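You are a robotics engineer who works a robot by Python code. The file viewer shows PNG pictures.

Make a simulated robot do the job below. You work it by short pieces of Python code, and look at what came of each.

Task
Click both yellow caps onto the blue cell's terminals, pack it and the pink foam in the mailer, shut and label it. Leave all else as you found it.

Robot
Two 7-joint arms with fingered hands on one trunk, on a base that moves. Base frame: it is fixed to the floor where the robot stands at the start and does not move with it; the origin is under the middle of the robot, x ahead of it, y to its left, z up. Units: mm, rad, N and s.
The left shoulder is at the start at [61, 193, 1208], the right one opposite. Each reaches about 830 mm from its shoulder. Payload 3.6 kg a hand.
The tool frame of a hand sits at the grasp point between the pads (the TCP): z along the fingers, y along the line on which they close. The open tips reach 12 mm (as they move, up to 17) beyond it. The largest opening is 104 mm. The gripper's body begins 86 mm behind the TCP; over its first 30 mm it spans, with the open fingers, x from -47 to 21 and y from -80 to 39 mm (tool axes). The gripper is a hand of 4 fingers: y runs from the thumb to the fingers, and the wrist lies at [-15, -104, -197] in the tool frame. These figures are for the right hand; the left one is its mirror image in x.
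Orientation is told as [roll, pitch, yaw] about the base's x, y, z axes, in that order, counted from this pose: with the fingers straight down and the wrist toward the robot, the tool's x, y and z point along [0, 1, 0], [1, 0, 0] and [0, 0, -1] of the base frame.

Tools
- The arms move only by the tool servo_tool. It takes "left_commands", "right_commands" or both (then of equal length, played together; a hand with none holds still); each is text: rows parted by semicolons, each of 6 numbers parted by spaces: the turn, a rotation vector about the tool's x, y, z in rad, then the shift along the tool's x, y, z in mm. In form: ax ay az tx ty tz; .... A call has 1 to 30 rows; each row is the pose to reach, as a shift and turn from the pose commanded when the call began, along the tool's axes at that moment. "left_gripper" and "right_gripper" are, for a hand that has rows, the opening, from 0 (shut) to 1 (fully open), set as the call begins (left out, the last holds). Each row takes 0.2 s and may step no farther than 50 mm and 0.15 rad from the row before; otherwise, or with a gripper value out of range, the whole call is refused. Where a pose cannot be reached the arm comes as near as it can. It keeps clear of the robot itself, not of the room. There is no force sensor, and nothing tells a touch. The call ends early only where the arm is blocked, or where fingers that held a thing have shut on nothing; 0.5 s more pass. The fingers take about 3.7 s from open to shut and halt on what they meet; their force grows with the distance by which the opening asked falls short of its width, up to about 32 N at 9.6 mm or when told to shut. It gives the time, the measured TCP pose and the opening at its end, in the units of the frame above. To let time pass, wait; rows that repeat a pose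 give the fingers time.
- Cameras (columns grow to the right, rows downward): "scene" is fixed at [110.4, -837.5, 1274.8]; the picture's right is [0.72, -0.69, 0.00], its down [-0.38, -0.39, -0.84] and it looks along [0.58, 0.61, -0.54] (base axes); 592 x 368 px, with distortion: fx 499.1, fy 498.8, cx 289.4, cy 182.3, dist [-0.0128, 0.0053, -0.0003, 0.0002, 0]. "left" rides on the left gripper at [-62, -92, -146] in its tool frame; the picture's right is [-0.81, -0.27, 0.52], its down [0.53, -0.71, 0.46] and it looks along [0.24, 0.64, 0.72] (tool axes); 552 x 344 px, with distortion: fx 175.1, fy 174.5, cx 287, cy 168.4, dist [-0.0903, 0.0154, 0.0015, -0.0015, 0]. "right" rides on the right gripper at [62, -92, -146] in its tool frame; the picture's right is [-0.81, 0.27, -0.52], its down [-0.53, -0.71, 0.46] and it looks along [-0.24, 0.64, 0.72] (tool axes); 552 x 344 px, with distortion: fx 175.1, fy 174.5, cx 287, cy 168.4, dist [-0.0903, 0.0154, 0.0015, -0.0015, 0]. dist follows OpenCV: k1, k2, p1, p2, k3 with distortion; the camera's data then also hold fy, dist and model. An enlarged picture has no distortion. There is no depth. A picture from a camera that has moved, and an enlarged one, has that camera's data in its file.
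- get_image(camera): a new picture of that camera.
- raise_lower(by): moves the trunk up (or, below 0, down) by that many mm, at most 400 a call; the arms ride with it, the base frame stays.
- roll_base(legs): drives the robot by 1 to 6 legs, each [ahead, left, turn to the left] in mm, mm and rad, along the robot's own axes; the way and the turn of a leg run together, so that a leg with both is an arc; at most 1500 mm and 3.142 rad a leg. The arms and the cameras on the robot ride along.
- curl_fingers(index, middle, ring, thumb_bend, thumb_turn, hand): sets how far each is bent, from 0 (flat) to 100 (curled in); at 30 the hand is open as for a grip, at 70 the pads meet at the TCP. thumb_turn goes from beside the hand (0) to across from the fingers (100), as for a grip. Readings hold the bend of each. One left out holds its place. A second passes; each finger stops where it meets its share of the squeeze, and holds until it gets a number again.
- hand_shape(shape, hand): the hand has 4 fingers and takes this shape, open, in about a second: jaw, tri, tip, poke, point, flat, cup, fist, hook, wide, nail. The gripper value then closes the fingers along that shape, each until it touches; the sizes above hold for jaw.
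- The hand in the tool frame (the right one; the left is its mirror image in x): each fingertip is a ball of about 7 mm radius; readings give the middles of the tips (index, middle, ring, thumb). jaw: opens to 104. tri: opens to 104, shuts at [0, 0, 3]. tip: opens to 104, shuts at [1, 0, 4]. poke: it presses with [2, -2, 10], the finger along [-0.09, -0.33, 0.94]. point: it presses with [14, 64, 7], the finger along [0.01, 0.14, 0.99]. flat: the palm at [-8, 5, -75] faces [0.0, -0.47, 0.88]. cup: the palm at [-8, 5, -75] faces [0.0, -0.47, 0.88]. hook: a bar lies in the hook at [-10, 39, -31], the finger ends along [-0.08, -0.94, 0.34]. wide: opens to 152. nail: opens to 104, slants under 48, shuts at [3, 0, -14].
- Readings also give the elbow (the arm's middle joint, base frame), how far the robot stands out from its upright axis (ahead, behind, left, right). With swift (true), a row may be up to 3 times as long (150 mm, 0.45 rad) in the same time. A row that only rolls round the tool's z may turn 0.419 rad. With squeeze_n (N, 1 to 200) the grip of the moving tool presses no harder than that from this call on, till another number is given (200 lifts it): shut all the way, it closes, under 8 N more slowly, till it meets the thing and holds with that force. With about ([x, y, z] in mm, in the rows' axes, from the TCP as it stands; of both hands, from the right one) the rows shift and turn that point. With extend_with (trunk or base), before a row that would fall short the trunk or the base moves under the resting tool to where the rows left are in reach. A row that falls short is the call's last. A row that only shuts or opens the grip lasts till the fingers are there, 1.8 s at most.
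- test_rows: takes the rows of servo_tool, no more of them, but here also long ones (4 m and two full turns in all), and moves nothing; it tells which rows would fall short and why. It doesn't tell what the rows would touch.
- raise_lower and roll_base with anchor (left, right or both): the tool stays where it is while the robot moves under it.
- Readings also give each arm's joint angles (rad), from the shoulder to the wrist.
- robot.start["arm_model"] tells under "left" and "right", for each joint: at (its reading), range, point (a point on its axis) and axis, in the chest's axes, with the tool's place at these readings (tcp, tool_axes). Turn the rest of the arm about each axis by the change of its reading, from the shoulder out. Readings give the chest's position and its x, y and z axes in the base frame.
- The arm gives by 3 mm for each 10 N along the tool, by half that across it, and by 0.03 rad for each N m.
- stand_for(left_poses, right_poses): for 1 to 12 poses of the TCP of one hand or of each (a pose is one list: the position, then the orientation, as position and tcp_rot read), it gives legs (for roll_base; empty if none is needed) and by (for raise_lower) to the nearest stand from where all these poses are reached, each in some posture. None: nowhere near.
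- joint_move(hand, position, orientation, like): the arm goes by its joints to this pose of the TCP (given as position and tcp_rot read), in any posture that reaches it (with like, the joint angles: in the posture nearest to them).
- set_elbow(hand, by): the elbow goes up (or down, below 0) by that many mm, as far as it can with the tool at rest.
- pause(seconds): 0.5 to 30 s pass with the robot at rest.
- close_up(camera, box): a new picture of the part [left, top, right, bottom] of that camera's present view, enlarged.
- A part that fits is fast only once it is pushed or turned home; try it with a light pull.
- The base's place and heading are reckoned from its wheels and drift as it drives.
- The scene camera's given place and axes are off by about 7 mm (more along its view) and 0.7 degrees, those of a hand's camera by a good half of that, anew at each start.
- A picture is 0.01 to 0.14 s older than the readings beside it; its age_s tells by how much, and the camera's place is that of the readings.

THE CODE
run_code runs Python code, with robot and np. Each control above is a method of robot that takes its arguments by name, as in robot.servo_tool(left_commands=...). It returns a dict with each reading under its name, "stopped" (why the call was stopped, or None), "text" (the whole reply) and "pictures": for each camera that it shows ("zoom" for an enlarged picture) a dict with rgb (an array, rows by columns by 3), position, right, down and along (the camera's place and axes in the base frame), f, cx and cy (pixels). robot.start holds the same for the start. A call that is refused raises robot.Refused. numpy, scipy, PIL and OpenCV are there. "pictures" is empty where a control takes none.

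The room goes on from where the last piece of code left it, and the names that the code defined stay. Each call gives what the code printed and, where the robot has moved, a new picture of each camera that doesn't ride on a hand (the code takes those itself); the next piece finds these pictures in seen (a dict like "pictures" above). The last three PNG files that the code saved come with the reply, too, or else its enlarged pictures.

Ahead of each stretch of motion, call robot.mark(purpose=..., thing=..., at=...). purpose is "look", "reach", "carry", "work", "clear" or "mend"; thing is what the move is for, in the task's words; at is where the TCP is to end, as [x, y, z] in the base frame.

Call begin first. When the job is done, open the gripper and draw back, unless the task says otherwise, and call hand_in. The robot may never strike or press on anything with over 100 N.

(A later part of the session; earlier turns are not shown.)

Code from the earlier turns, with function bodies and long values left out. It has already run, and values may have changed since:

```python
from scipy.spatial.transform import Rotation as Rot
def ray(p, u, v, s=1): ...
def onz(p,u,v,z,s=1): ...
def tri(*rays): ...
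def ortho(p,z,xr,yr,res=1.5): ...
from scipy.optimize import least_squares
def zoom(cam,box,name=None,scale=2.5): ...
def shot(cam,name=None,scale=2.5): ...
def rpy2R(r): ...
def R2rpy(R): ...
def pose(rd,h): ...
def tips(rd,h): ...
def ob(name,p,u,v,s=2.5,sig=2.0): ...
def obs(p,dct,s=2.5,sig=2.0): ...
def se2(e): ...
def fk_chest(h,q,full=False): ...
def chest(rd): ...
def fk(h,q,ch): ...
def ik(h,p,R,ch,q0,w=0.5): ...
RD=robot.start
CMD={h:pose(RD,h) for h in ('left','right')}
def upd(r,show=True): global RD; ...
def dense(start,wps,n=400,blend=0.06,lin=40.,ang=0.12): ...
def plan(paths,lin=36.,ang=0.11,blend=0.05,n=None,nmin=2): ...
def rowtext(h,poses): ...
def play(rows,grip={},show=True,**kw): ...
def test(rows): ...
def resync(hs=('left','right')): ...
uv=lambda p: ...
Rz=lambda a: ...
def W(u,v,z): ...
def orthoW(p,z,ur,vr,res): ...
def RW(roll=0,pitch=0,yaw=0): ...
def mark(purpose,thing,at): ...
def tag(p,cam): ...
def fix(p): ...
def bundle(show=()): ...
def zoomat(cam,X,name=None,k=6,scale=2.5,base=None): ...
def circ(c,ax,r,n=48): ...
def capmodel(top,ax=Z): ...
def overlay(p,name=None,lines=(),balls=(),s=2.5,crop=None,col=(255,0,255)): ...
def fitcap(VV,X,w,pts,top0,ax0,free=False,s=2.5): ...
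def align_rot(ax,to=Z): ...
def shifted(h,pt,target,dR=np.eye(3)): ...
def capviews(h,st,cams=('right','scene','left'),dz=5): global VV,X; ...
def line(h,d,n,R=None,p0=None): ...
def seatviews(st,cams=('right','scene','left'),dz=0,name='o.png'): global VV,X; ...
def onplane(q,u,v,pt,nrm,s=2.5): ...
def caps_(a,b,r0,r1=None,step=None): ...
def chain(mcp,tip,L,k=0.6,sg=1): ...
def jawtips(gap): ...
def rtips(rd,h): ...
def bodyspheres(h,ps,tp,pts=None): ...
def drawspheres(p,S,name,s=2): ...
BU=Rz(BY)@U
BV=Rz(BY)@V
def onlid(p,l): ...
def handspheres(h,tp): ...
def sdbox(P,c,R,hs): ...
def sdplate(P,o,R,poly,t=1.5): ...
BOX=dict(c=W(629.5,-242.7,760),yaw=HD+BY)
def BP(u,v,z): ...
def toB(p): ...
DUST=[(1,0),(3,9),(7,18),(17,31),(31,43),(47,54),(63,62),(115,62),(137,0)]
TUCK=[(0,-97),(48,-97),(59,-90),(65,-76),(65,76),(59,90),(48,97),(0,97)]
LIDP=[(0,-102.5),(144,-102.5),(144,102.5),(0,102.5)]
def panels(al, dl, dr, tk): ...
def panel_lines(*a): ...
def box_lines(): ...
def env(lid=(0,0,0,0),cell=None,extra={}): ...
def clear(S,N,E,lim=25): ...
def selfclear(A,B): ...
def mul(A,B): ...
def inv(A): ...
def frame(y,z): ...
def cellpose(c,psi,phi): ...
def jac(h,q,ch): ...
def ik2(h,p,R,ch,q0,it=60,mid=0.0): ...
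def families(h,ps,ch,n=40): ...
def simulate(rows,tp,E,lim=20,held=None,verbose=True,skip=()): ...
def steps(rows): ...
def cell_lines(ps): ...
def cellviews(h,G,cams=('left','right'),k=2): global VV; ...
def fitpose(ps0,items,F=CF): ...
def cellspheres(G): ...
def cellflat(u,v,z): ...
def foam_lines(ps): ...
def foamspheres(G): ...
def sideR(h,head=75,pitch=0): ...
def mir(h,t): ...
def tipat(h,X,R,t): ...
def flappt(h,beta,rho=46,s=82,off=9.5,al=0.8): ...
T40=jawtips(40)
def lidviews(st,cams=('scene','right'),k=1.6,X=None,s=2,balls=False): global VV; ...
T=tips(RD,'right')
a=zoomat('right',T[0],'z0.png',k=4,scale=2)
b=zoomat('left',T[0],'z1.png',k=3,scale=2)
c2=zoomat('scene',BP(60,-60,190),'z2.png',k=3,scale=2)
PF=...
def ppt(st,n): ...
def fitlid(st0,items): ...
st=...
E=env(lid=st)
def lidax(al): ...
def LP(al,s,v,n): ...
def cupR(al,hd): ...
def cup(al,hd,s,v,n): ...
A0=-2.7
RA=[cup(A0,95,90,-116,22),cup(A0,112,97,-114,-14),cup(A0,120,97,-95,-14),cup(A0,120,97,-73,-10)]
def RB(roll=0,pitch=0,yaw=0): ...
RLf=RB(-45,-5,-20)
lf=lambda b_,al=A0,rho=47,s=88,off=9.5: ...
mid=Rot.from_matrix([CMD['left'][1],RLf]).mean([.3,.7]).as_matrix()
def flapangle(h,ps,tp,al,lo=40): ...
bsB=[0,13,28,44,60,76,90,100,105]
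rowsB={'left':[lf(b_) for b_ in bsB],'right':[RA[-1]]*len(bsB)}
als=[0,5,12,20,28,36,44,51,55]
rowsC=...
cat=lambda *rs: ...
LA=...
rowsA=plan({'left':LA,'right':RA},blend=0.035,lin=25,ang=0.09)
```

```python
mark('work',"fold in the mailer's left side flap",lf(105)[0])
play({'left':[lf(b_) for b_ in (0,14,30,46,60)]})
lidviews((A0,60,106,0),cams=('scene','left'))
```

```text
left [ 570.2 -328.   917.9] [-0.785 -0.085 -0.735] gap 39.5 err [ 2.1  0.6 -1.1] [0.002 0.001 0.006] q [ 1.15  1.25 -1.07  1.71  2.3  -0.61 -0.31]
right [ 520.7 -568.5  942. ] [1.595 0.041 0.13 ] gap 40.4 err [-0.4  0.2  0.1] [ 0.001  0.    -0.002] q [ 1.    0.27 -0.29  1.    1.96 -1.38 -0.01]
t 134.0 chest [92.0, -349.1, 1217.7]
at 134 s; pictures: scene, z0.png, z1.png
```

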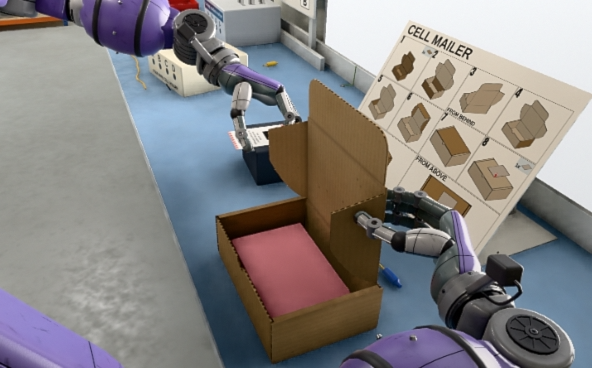

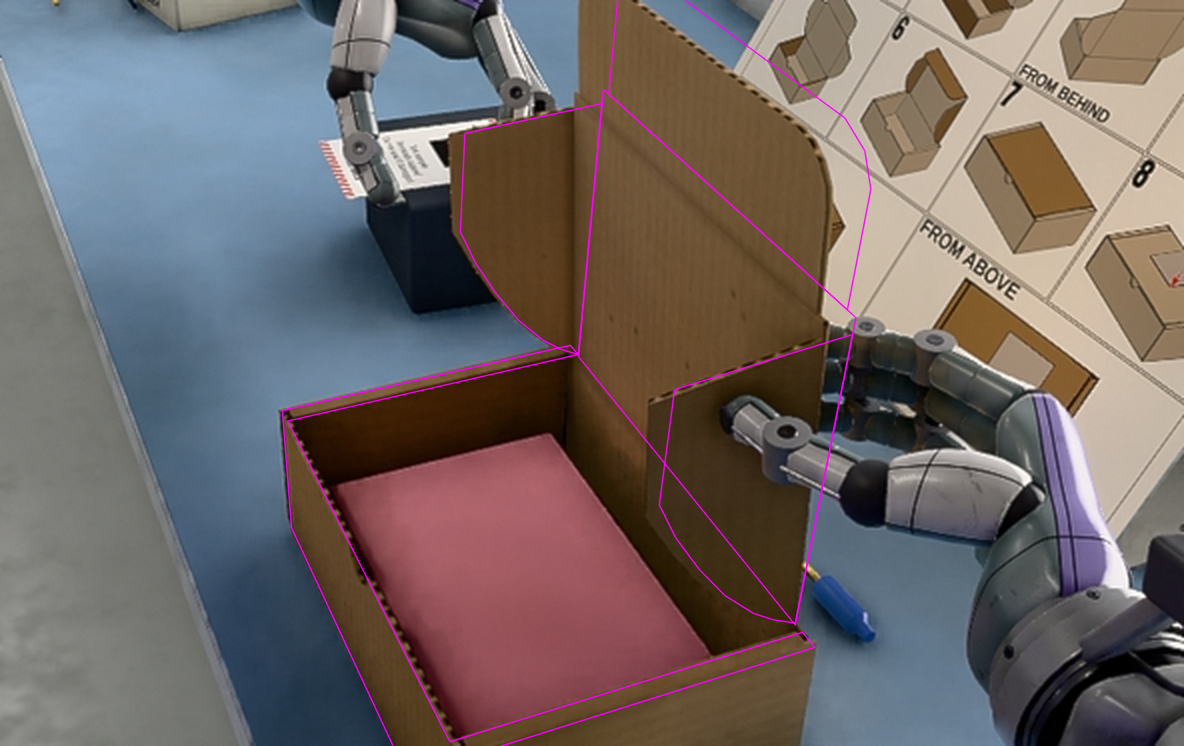

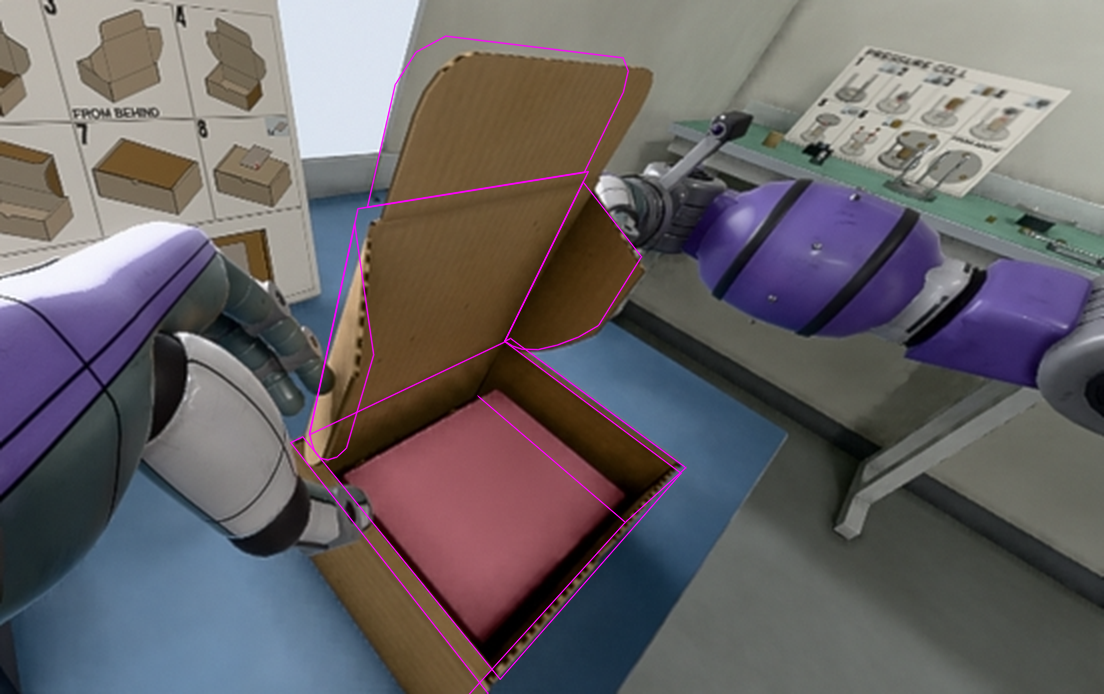

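```python
lC=lambda a_: lf(106-5*a_/55,al=a_,rho=46-8*a_/55,s=88+24*a_/55)
rC=lambda a_: cup(a_,120,97,-73-2*a_/55,-9.5)
rowsB={'left':[lf(b_,al=2) for b_ in (68,84,98,106)],'right':[CMD['right']]*3+[rC(1)]}
als=[6,13,21,28,33]; rowsC={'left':[lC(a_) for a_ in als],'right':[rC(a_) for a_ in als]}
als2=[38,45,51,55]; rowsC2={'left':[lC(a_) for a_ in als2],'right':[rC(a_) for a_ in als2]}
simulate(rowsC2,{},lambda i:env(lid=(als2[i],102,104,0)),lim=25); steps(cat(rowsB,rowsC,rowsC2))
mark('work',"bring the mailer's lid down with its side flaps inside",rC(55)[0])
play(cat(rowsB,rowsC))
lidviews((33,103,104,0),cams=('scene','left','right'),X=BP(0,0,120))
```

```text
rows 4 ik 0.0 self (169.2, 'indexD', 'middleD', 0) {'left': array([ 0.81,  1.32, -1.01,  1.93,  2.35, -0.36, -0.5 ]), 'right': array([ 0.69,  0.26, -0.15,  1.28,  1.97, -1.46, -1.02])}
[(-0.9, 'r:dustR/thumbD', 0), (-0.2, 'l:dustL/indexD', 0), (-0.1, 'r:lid/indexD', 0), (0.1, 'r:lid/middleD', 0), (2.9, 'l:dustL/indexM', 0), (2.9, 'r:lid/ringD', 0), (10.8, 'l:wallL/ringD', 3), (11.6, 'l:lid/indexM', 3), (12.0, 'r:lid/indexM', 0), (12.2, 'l:dustL/middleD', 0), (12.5, 'l:dustL/middleM', 0), (13.6, 'l:dustL/indexP', 0), (13.8, 'l:lid/indexP', 1), (14.5, 'l:wallL/middleD', 3), (15.7, 'r:lid/middleM', 0), (16.0, 'l:lid/indexD', 3), (17.4, 'r:dustR/thumbP', 0), (17.9, 'r:dustR/indexD', 3), (18.0, 'r:dustR/indexM', 3), (18.0, 'r:lid/ringM', 0), (18.5, 'r:dustR/ringD', 3), (20.1, 'r:dustR/middleD', 3)]
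left max step 13.3 0.0
right max step 15.2 0.14
left [ 501.8 -334.6  892.7] [-0.788 -0.084 -0.741] gap 40.3 err [0.8 0.6 0.5] [ 0.     0.004 -0.   ] q [ 1.04  1.33 -1.15  1.94  2.29 -0.39 -0.35]
right [ 464.1 -545.8  918.5] [ 1.255 -0.492  0.211] gap 40.5 err [1.2 0.2 1. ] [-0.001 -0.001 -0.001] q [ 0.78  0.28 -0.2   1.26  1.97 -1.39 -0.58]
t 136.3 chest [92.2, -349.3, 1218.2]
at 136 s; pictures: scene, z0.png, z1.png, z2.png
```

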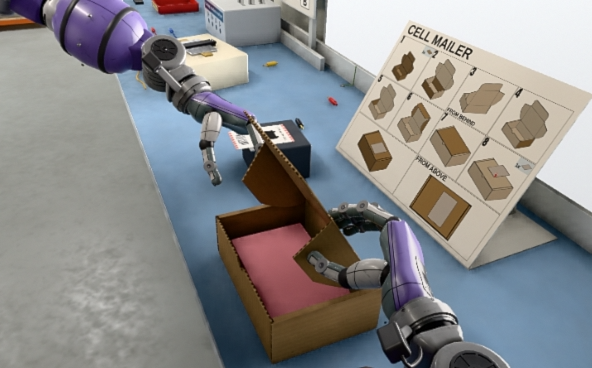

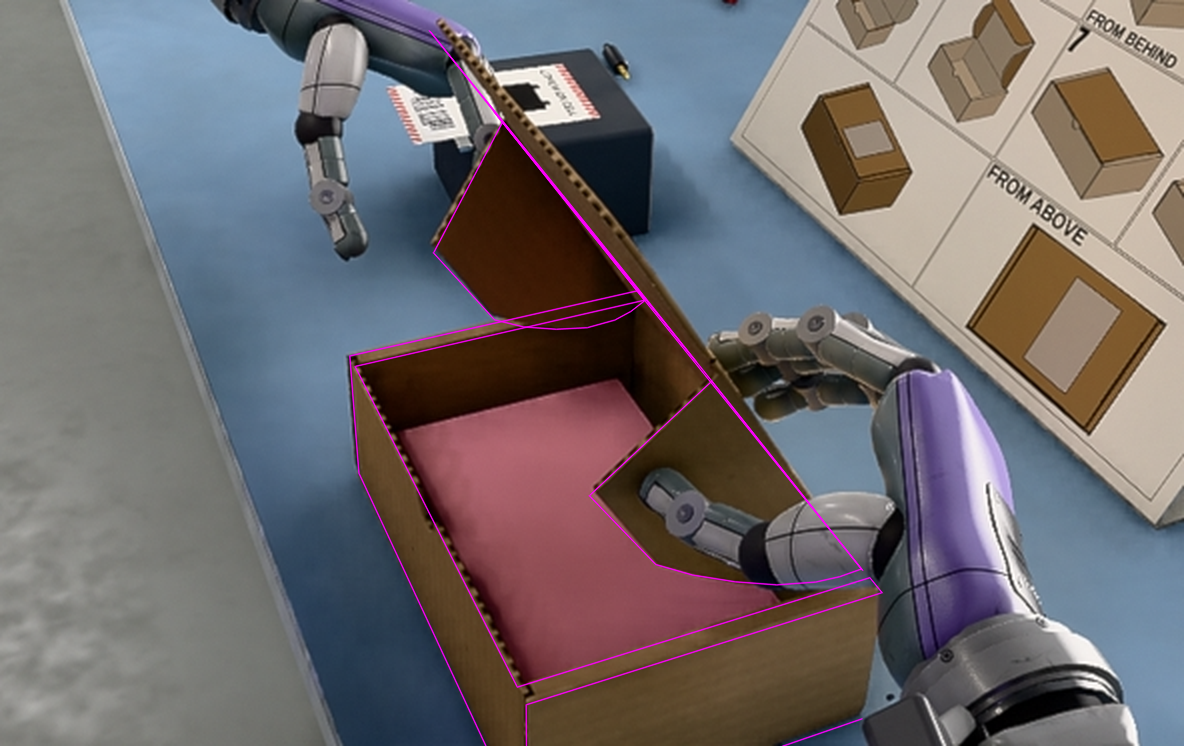

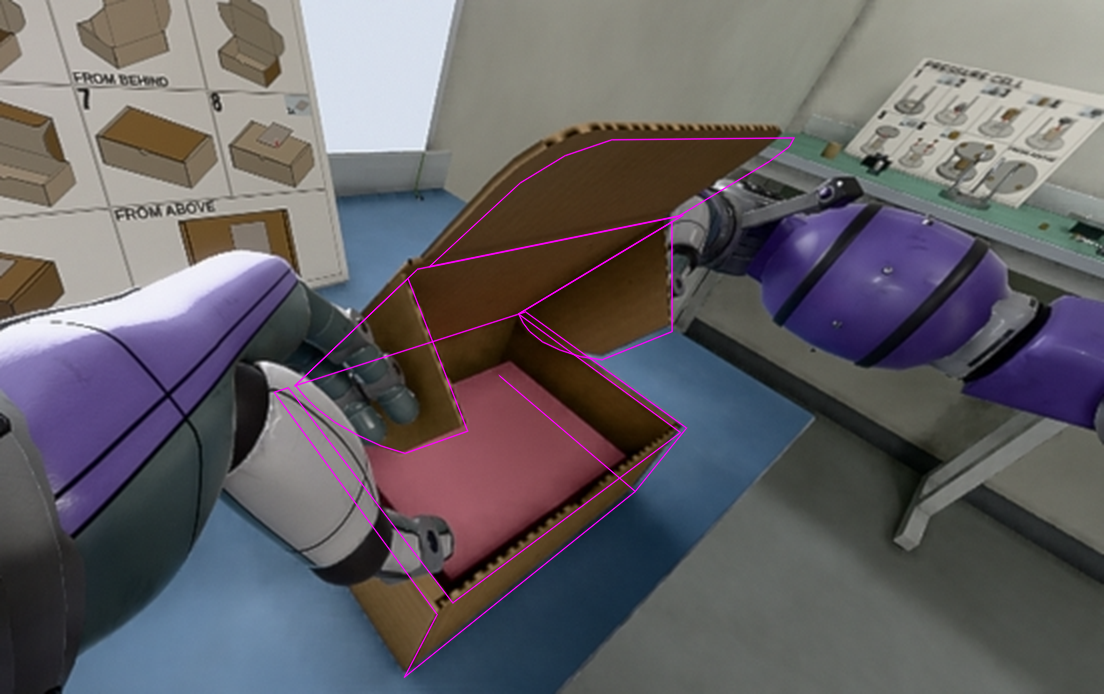

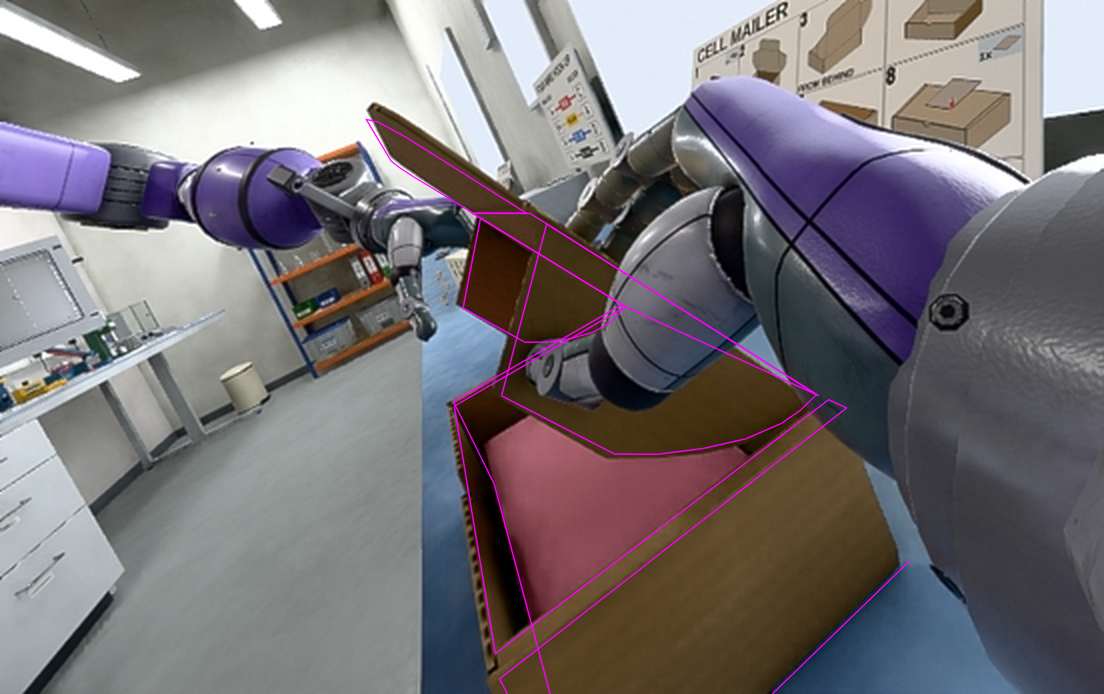

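```python
play(rowsC2)
lidviews((53.5,101,103,0),cams=('scene','left','right'),X=BP(-10,0,120))
```

```text
left [ 482.2 -324.4  862. ] [-0.788 -0.084 -0.741] gap 39.1 err [1.6 0.1 0.4] [ 0.     0.004 -0.   ] q [ 0.89  1.33 -1.09  1.93  2.4  -0.35 -0.53]
right [ 438.7 -535.5  887.1] [ 0.949 -0.79   0.402] gap 41.4 err [0.5 1.1 1.6] [-0.001 -0.002  0.004] q [ 0.7   0.26 -0.15  1.29  1.96 -1.46 -1.01]
t 137.7 chest [92.3, -349.2, 1218.2]
at 138 s; pictures: scene, z0.png, z1.png, z2.png
```

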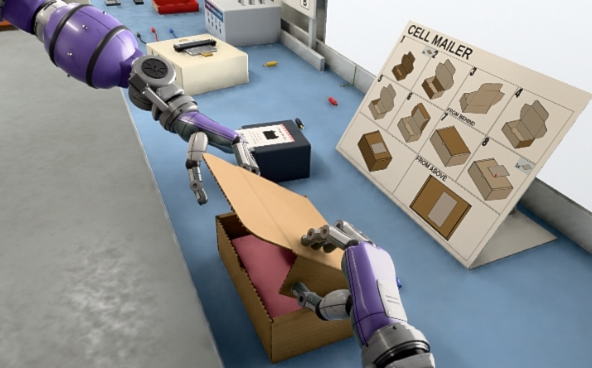

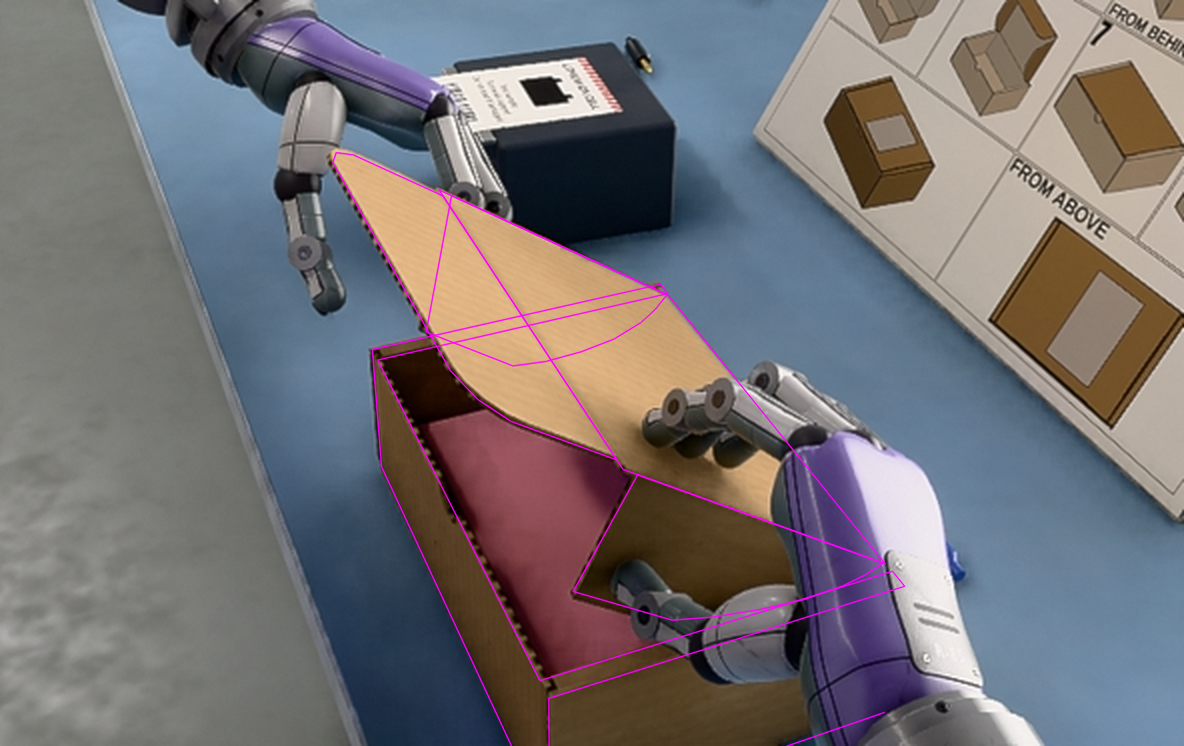

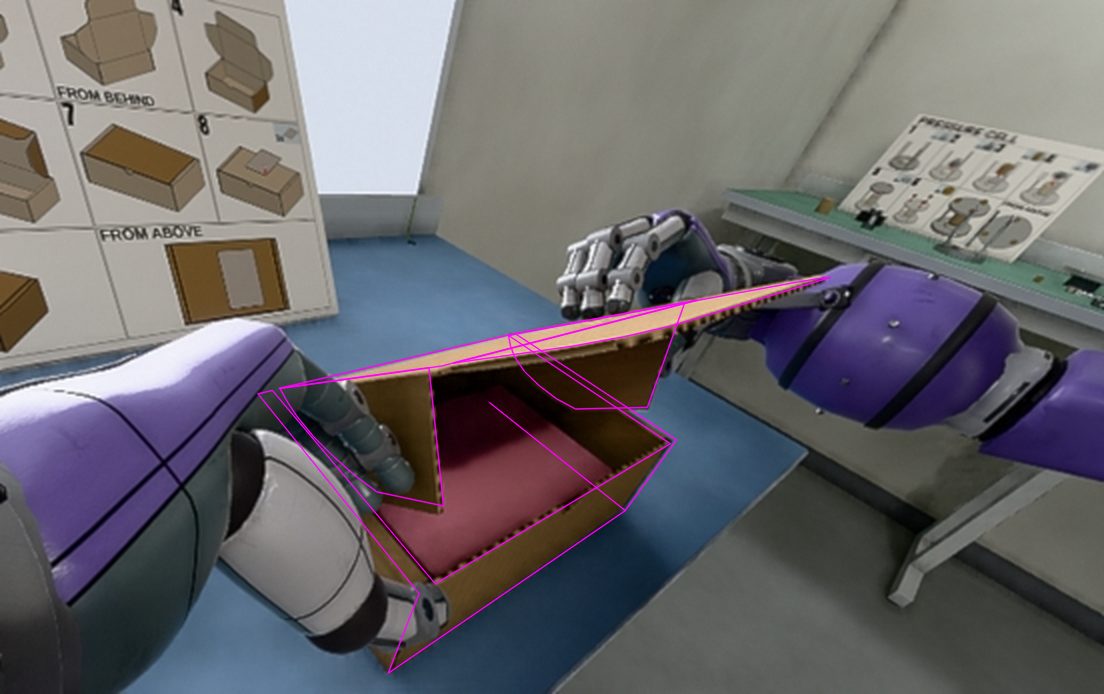

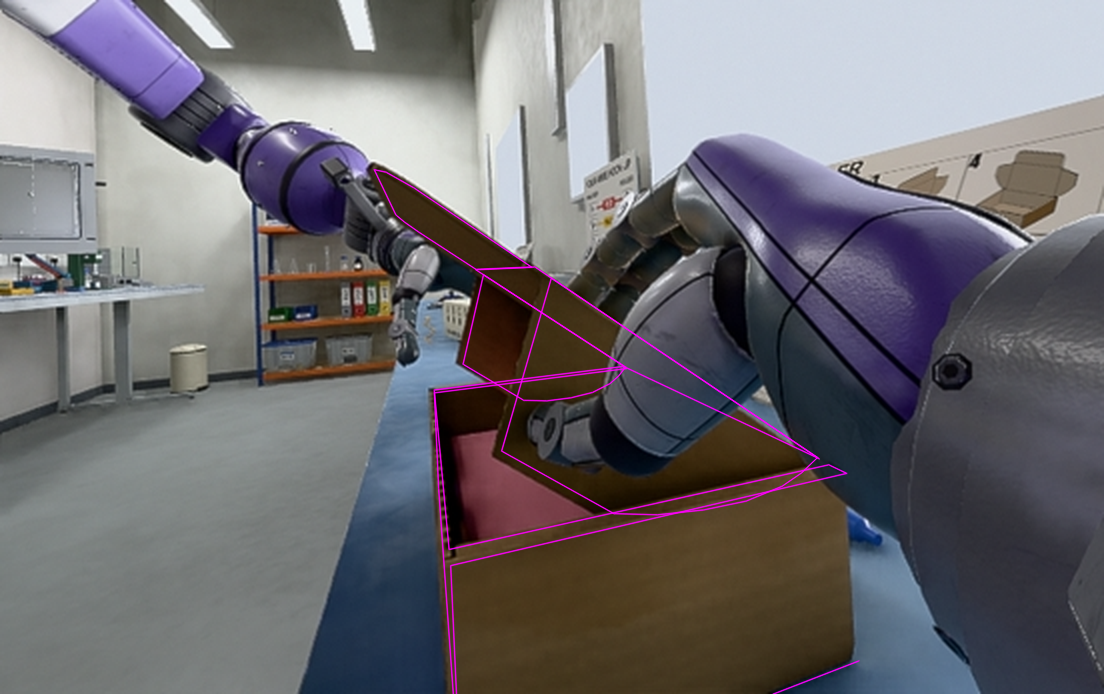

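```python
Rb=Rz(BOX['yaw'])
def beakR(th,ps=45):
    th,ps=np.radians([th,ps]); z0=np.array([np.cos(th),0,-np.sin(th)]); return frame(Rb@[np.sin(th),0,np.cos(th)],Rb@(np.cos(ps)*z0-np.sin(ps)*np.array([0,1,0])))
TIP=np.array([[1,7,4.5],[-9,-7,-55],[-25,-7,-57],[1,-8,3.5]])
def tuckpt(al,tk,rho,off,v=15):
    o,R,_=panels(al,0,0,tk)['tuck']; a=np.radians(al+tk); return o+rho*R[:,0]+v*R[:,1]+off*(Rb@[np.cos(a),0,np.sin(a)])
def tuckpose(al,tk,rho=None,off=9.5):
    rho=np.interp(tk,[0,25,35,50,65,90,110],[65,64.5,63,60.5,58,54,52]) if rho is None else rho
    return tipat('left',tuckpt(al,tk,rho,off),beakR(np.interp(tk,[0,30],[68,42])),TIP[0])
p_,R_=CMD['left']
OUT=(p_+45*BV-35*BU+[0,0,55],Rot.from_matrix([R_,beakR(68)]).mean([.6,.4]).as_matrix())
rowsD1=plan({'left':[(p_+14*BV+[0,0,8],R_),OUT]},lin=20)
simulate(rowsD1,{},env(lid=(54,88,103,0)),lim=15)
print(clear(*bodyspheres('left',OUT,jawtips(104)),env(lid=(54,88,103,0)),40))
sv=CMD['left']; CMD['left']=OUT
P0=tuckpose(54,0); PRE_T=(P0[0]+Rb@[-8,0,14],P0[1])
rowsD2=plan({'left':[(P0[0]+Rb@[-25,110,45],P0[1]),(P0[0]+Rb@[-20,20,38],P0[1]),PRE_T]},n=18); CMD['left']=sv
def tiptips(g): t=TIP.copy(); t[0,1]+=g/2; t[3,1]-=g/2; return t
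simulate(rowsD2,{'left':lambda i:tiptips(max(0,104-5.6*i))},env(lid=(54,88,103,0)),lim=25)
tks=[0,8,16,24,34,46,58,70,82,94,104,110]; rowsE={'left':[tuckpose(55,t) for t in tks]}
simulate(rowsE,{'left':TIP},lambda i:env(lid=(55,88,103,tks[i])),lim=12)
test(cat(rowsD1,rowsD2,rowsE));
```

```text
rows 6 ik 0.1 self (177.0, 'indexD', 'indexD', 0) {'left': array([-0.68,  1.37,  0.47,  2.16,  2.65, -0.28, -0.83])}
[(-1.9, 'l:dustL/indexD', 0), (5.2, 'l:dustL/indexM', 0), (9.8, 'l:dustL/middleD', 0), (14.4, 'l:dustL/middleM', 0)]
[(36.7, 'lid/indexD'), (38.4, 'dustL/indexD')]
rows 18 ik 46.6 self (126.5, 'indexD', 'indexD', 17) {'left': array([ 1.27,  1.33, -1.68,  2.49,  2.37,  0.62, -0.62])}
[(14.6, 'l:tuck/indexD', 17), (14.7, 'l:tuck/thumbD', 17), (23.1, 'l:tuck/ringM', 17), (24.0, 'l:tuck/ringD', 17)]
rows 12 ik 18.7 self (96.4, 'indexD', 'indexD', 11) {'left': array([ 0.78,  1.03, -1.49,  2.01,  1.45,  0.87, -0.3 ])}
[(-3.1, 'l:tuck/ringP', 11), (-2.6, 'l:tuck/ringM', 11), (-2.3, 'l:tuck/thumbD', 4), (0.7, 'l:tuck/indexD', 0), (6.7, 'l:tuck/middleP', 11), (6.8, 'l:tuck/indexM', 11), (7.2, 'l:tuck/middleM', 11), (7.9, 'l:tuck/ringD', 4)]
left hand would fall short: row 12, 13, 14, 15, 16, 17, 18, 19, 20, 21, 22 (row 12: joint 4 at its end (1 is at the shoulder); short by 13.0 mm and 0.035 rad; another posture of the arm reaches the last pose; with extend_with the robot looks for a place from which the rows are in reach)
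left fingertips at the last pose, as now bent (base frame): [[446.0, -428.0, 885.0], [459.0, -420.0, 878.0], [471.0, -409.0, 872.0], [416.0, -410.0, 843.0]]
at 138 s; pictures: scene
```

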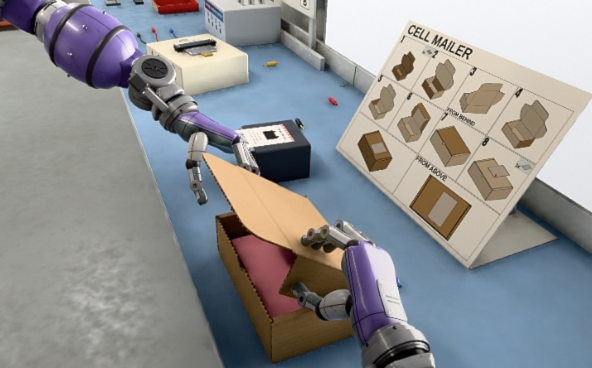

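```python
def tuckpose(al,tk,rho=None,off=9.5):
    rho=np.interp(tk,[0,25,35,50,65,90,110],[65,64.5,63,60.5,58,54,52]) if rho is None else rho
    return tipat('left',tuckpt(al,tk,rho,off),beakR(np.interp(tk,[0,30,110],[64,42,30]),np.interp(tk,[0,40,110],[50,50,35])),TIP[0])
P0=tuckpose(54,0); PRE_T=(P0[0]+Rb@[-4,0,13],P0[1])
OUT=(p_+42*BV-45*BU+[0,0,62],Rot.from_matrix([R_,P0[1]]).mean([.4,.6]).as_matrix())
rowsD1=plan({'left':[(p_+14*BV+[0,0,8],R_),OUT]},lin=20)
sv=CMD['left']; CMD['left']=OUT
rowsD2=plan({'left':[(P0[0]+Rb@[-6,115,16],P0[1]),(P0[0]+Rb@[-6,20,16],P0[1]),PRE_T]},lin=25); CMD['left']=sv
rowsE={'left':[tuckpose(55,t) for t in tks]}
r=test(cat(rowsD1,rowsD2,rowsE))
if 'every row is in reach' in r['text']:
    mark('reach',"mailer's tuck flap",P0[0])
    play(rowsD1)
    upd(robot.curl_fingers(index=71,middle=95,ring=95,thumb_bend=71,thumb_turn=100,hand='left'),False); print(RD['left_fingertips'],RD['left_bend'])
    lidviews((54,87,103,0),cams=('scene','left'),X=BP(-10,0,120))
```

```text
left hand would fall short: row 13, 14, 15 (row 13: joint 4 at its end (1 is at the shoulder); short by 21.0 mm and 0.0 rad; another posture of the arm reaches the last pose; with extend_with the robot looks for a place from which the rows are in reach)
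left fingertips at the last pose, as now bent (base frame): [[443.0, -428.0, 887.0], [456.0, -417.0, 882.0], [468.0, -405.0, 880.0], [421.0, -412.0, 838.0]]
at 138 s; pictures: scene
```

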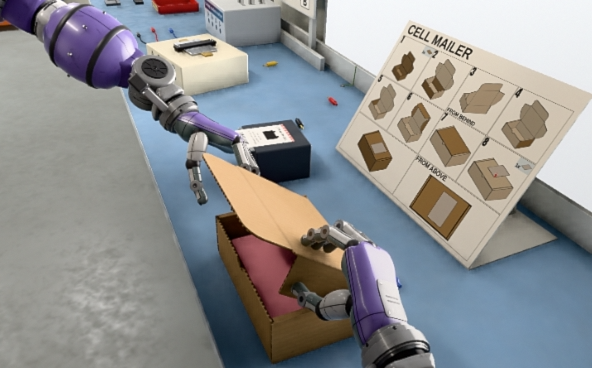

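```python
def tuckpose(al,tk,rho=None,off=9.5):
    rho=np.interp(tk,[0,25,35,50,65,90,110],[65,64.5,63,60.5,58,54,52]) if rho is None else rho
    return tipat('left',tuckpt(al,tk,rho,off,v=30),beakR(np.interp(tk,[0,30,110],[62,42,30]),np.interp(tk,[0,40,110],[58,50,35])),TIP[0])
P0=tuckpose(54,0); PRE_T=(P0[0]+Rb@[-4,0,13],P0[1])
OUT=(p_+42*BV-45*BU+[0,0,62],Rot.from_matrix([R_,P0[1]]).mean([.4,.6]).as_matrix())
rowsD1=plan({'left':[(p_+14*BV+[0,0,8],R_),OUT]},lin=20)
sv=CMD['left']; CMD['left']=OUT
rowsD2=plan({'left':[(P0[0]+Rb@[-6,100,16],P0[1]),(P0[0]+Rb@[-6,20,16],P0[1]),PRE_T]},lin=25); CMD['left']=sv
rowsE={'left':[tuckpose(55,t) for t in tks]}
r=test(cat(rowsD1,rowsD2,rowsE))
if 'every row is in reach' in r['text']:
    mark('reach',"mailer's tuck flap",P0[0])
    play(rowsD1)
    upd(robot.curl_fingers(index=71,middle=95,ring=95,thumb_bend=71,thumb_turn=100,hand='left'),False); print(RD['left_fingertips'],RD['left_bend'])
    lidviews((54,87,103,0),cams=('scene','left'),X=BP(-10,0,120))
```

```text
every row is in reach
left fingertips at the last pose, as now bent (base frame): [[449.0, -414.0, 887.0], [462.0, -403.0, 882.0], [473.0, -391.0, 880.0], [427.0, -398.0, 838.0]]
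left [ 456.7 -269.8  923.6] [-0.895 -0.336 -0.548] gap 39.2 err [ 1.6 -1.3  0. ] [ 0.006 -0.001  0.002] q [-0.5   1.17  0.32  2.13  2.75 -0.41 -1.03]
right [ 438.2 -536.   887. ] [ 0.951 -0.788  0.401] gap 39.5 err [0.  0.6 1.5] [-0.     0.001  0.005] q [ 0.7   0.26 -0.15  1.29  1.96 -1.46 -1.01]
t 139.6 chest [91.8, -349.4, 1218.0]
[[-6.8, 18.0, 5.1], [10.9, 9.6, -2.9], [28.1, 9.1, -5.8], [0.9, -5.7, 1.8]] [61.0, 72.0, 71.0, 71.0, 100.0]
at 141 s; pictures: scene, z0.png, z1.png
```

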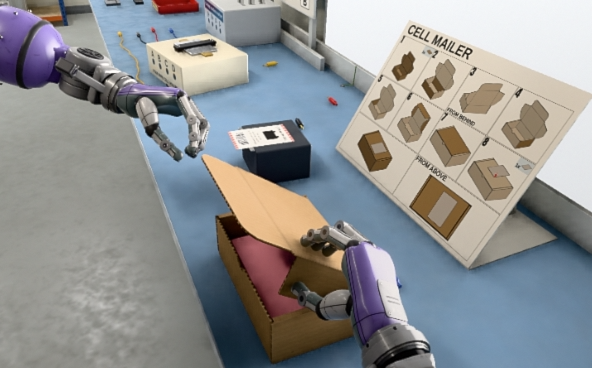

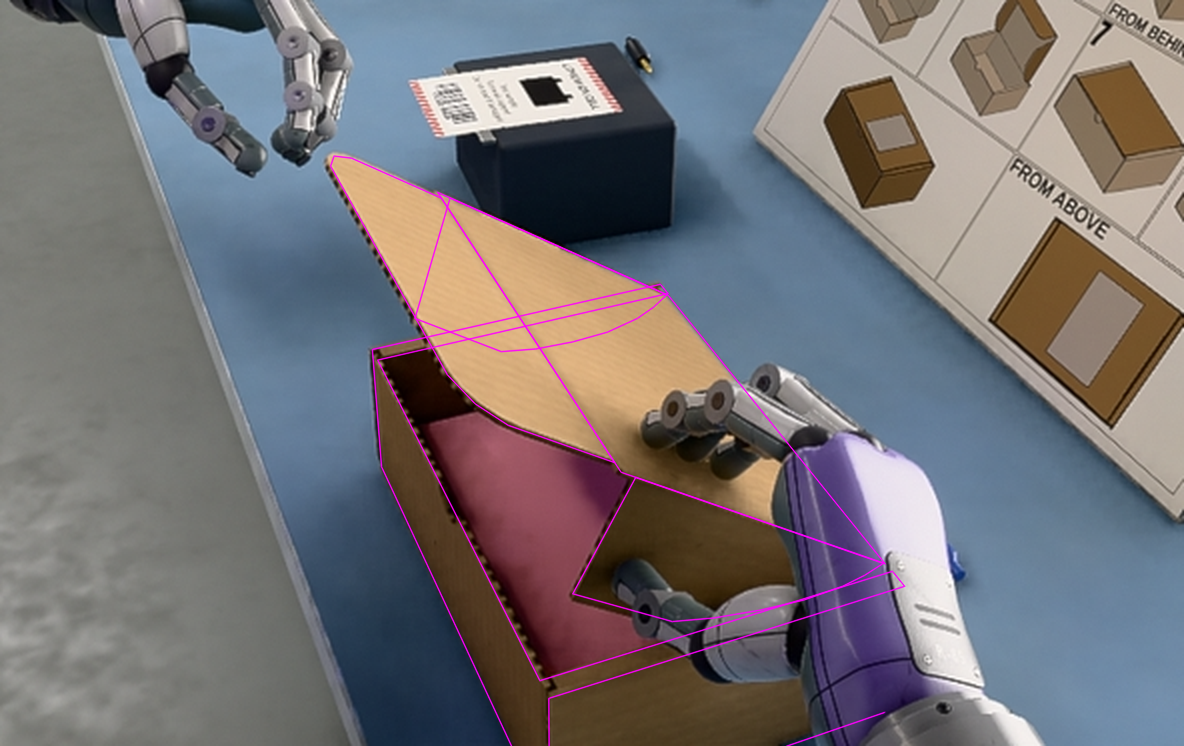

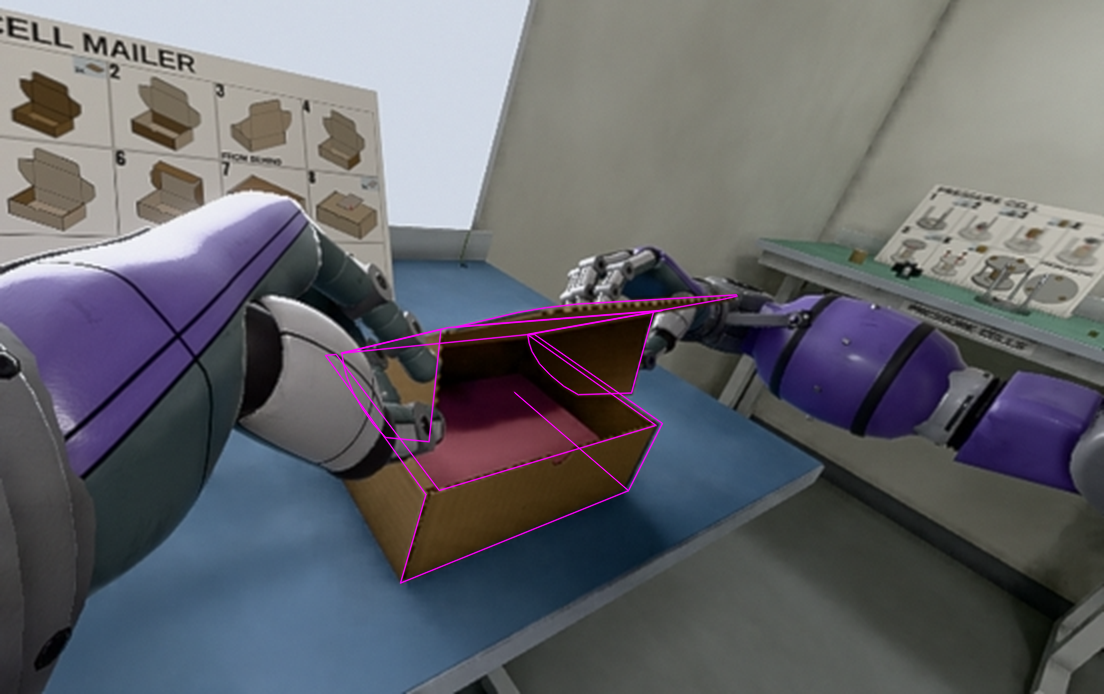

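```python
play(plan({'left':[(P0[0]+Rb@[-8,100,17],P0[1])]},n=6)); print(RD['left_fingertips'],RD['left_bend'])
a=zoomat('left',pose(RD,'left')[0],'z0.png',k=3,scale=2); b=zoomat('scene',pose(RD,'left')[0],'z1.png',k=5,scale=2)
```

```text
left [ 448.6 -296.7  979.3] [-1.013 -0.487 -0.388] gap 0.0 err [ 0.6 -1.1  0.2] [0.    0.002 0.004] q [-0.41  0.88  0.36  2.29  2.44 -0.38 -0.78]
right [ 436.9 -536.   888. ] [ 0.949 -0.789  0.402] gap 40.0 err [-1.3  0.6  2.5] [-0.001 -0.001  0.004] q [ 0.7   0.26 -0.15  1.28  1.96 -1.46 -1.02]
t 142.6 chest [91.5, -350.0, 1218.2]
[[-5.2, 5.3, 2.6], [9.9, -8.1, -15.9], [26.6, -13.8, -22.8], [-1.2, -7.0, 3.2]] [71.0, 80.0, 82.0, 71.0, 100.0]
at 143 s; pictures: scene, z0.png, z1.png
```

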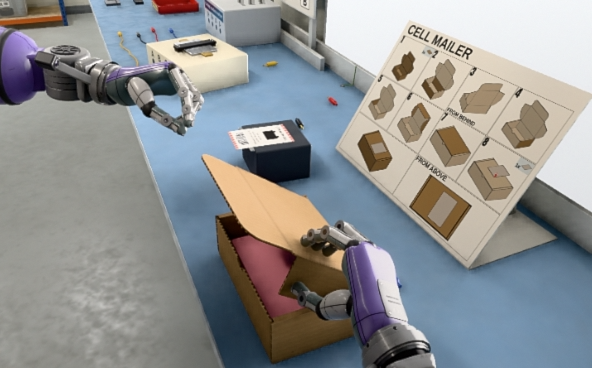

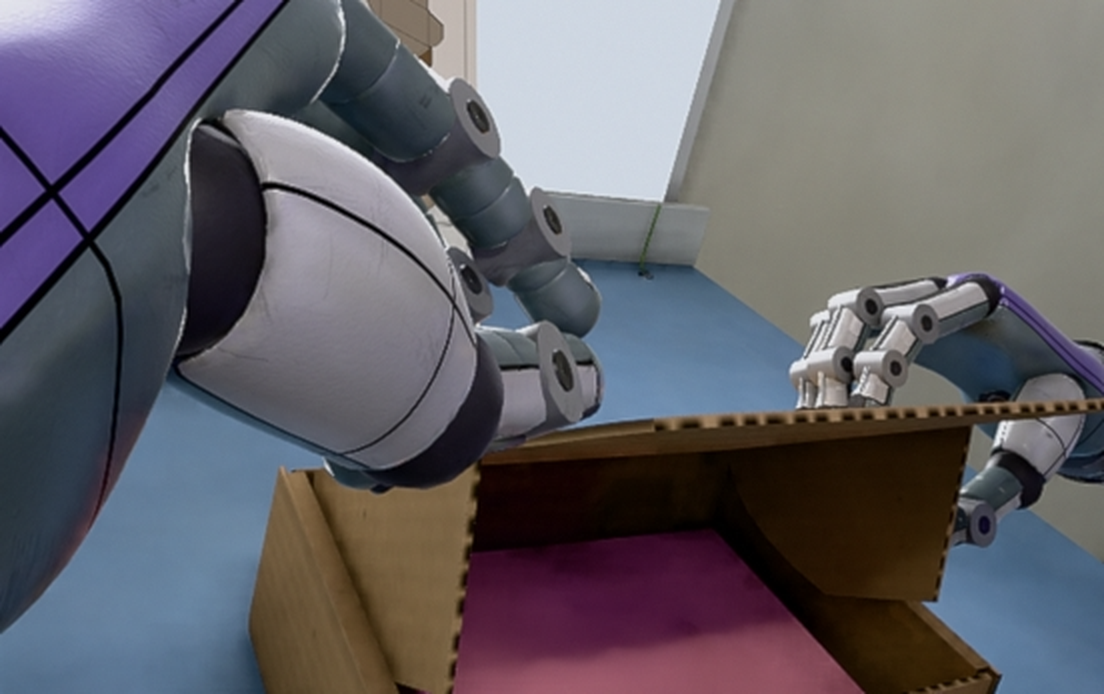

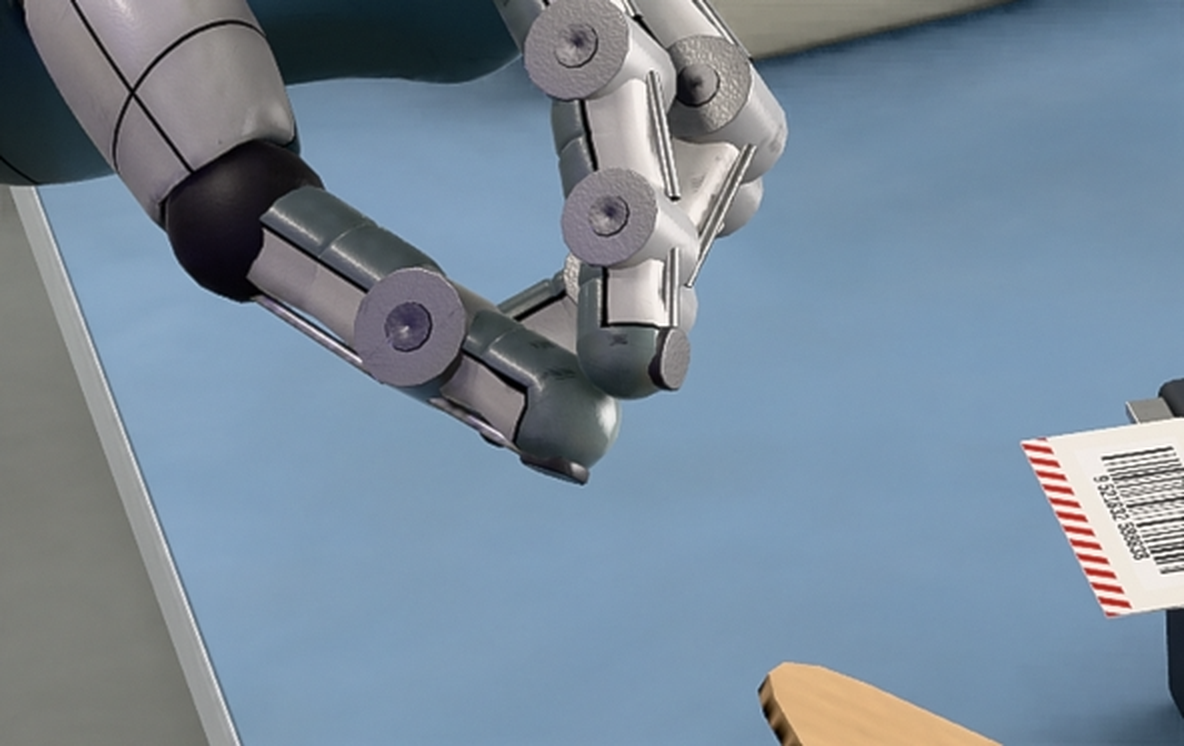

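```python
import inspect
print('TIP',TIP,'P0',toB(P0[0]),(Rb.T@P0[1]).round(2),'PRE_T',toB(PRE_T[0]),(Rb.T@PRE_T[1]).round(2))
print('LIDP',LIDP,'DUST',DUST,'TUCK',TUCK)
print(RD['text'])
```

```text
TIP [[  1.    7.    4.5]
 [ -9.   -7.  -55. ]
 [-25.   -7.  -57. ]
 [  1.   -8.    3.5]] P0 [-96.9  34.3 202.1] [[ 0.4   0.88  0.25]
 [ 0.53 -0.   -0.85]
 [-0.75  0.47 -0.47]] PRE_T [-100.9   34.3  215.1] [[ 0.4   0.88  0.25]
 [ 0.53 -0.   -0.85]
 [-0.75  0.47 -0.47]]
LIDP [(0, -102.5), (144, -102.5), (144, 102.5), (0, 102.5)] DUST [(1, 0), (3, 9), (7, 18), (17, 31), (31, 43), (47, 54), (63, 62), (115, 62), (137, 0)] TUCK [(0, -97), (48, -97), (59, -90), (65, -76), (65, 76), (59, 90), (48, 97), (0, 97)]
clock: 142.6
left_position: [448.6, -296.7, 979.3]
left_tcp_rot: [-1.013, -0.487, -0.388]
left_finger_gap: 0.0
left_shape: fingers
left_bend: [71.0, 80.0, 82.0, 71.0, 100.0]
left_fingertips: [[-5.2, 5.3, 2.6], [9.9, -8.1, -15.9], [26.6, -13.8, -22.8], [-1.2, -7.0, 3.2]]
left_joint angles: [-0.412, 0.881, 0.358, 2.288, 2.44, -0.38, -0.782]
left_elbow: [170.3, 96.8, 1061.8]
right_position: [436.9, -536.0, 888.0]
right_tcp_rot: [0.949, -0.789, 0.402]
right_finger_gap: 40.0
right_shape: jaw
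right_bend: [55.0, 56.0, 58.0, 54.0, 100.0]
right_fingertips: [[6.3, 25.7, 4.1], [-12.1, 25.6, 4.1], [-27.4, 22.4, -0.1], [0.0, -28.4, 2.4]]
right_joint angles: [0.698, 0.258, -0.15, 1.281, 1.963, -1.461, -1.016]
right_elbow: [100.1, -645.2, 924.6]
left joints allow a turn about the tool's z of: [3.316, -0.524]
trunk travel left (down, up): [-439.0, 97.0]
robot x, y, heading: [53.1, -332.2, -0.409]
stands out: [514.0, 260.0, 515.0, 333.0]
chest position: [91.5, -350.0, 1218.2]
chest axes: [[0.8363, -0.3609, -0.4127], [0.3962, 0.9181, 0.0001], [0.3788, -0.1636, 0.9109]]
at 143 s; pictures: none, as the robot has not moved
```

```python
S_=shot('scene','a.png'); L_=shot('left','b.png'); R_=shot('right','c.png')
```

```text
at 143 s; pictures: a.png, b.png, c.png
```

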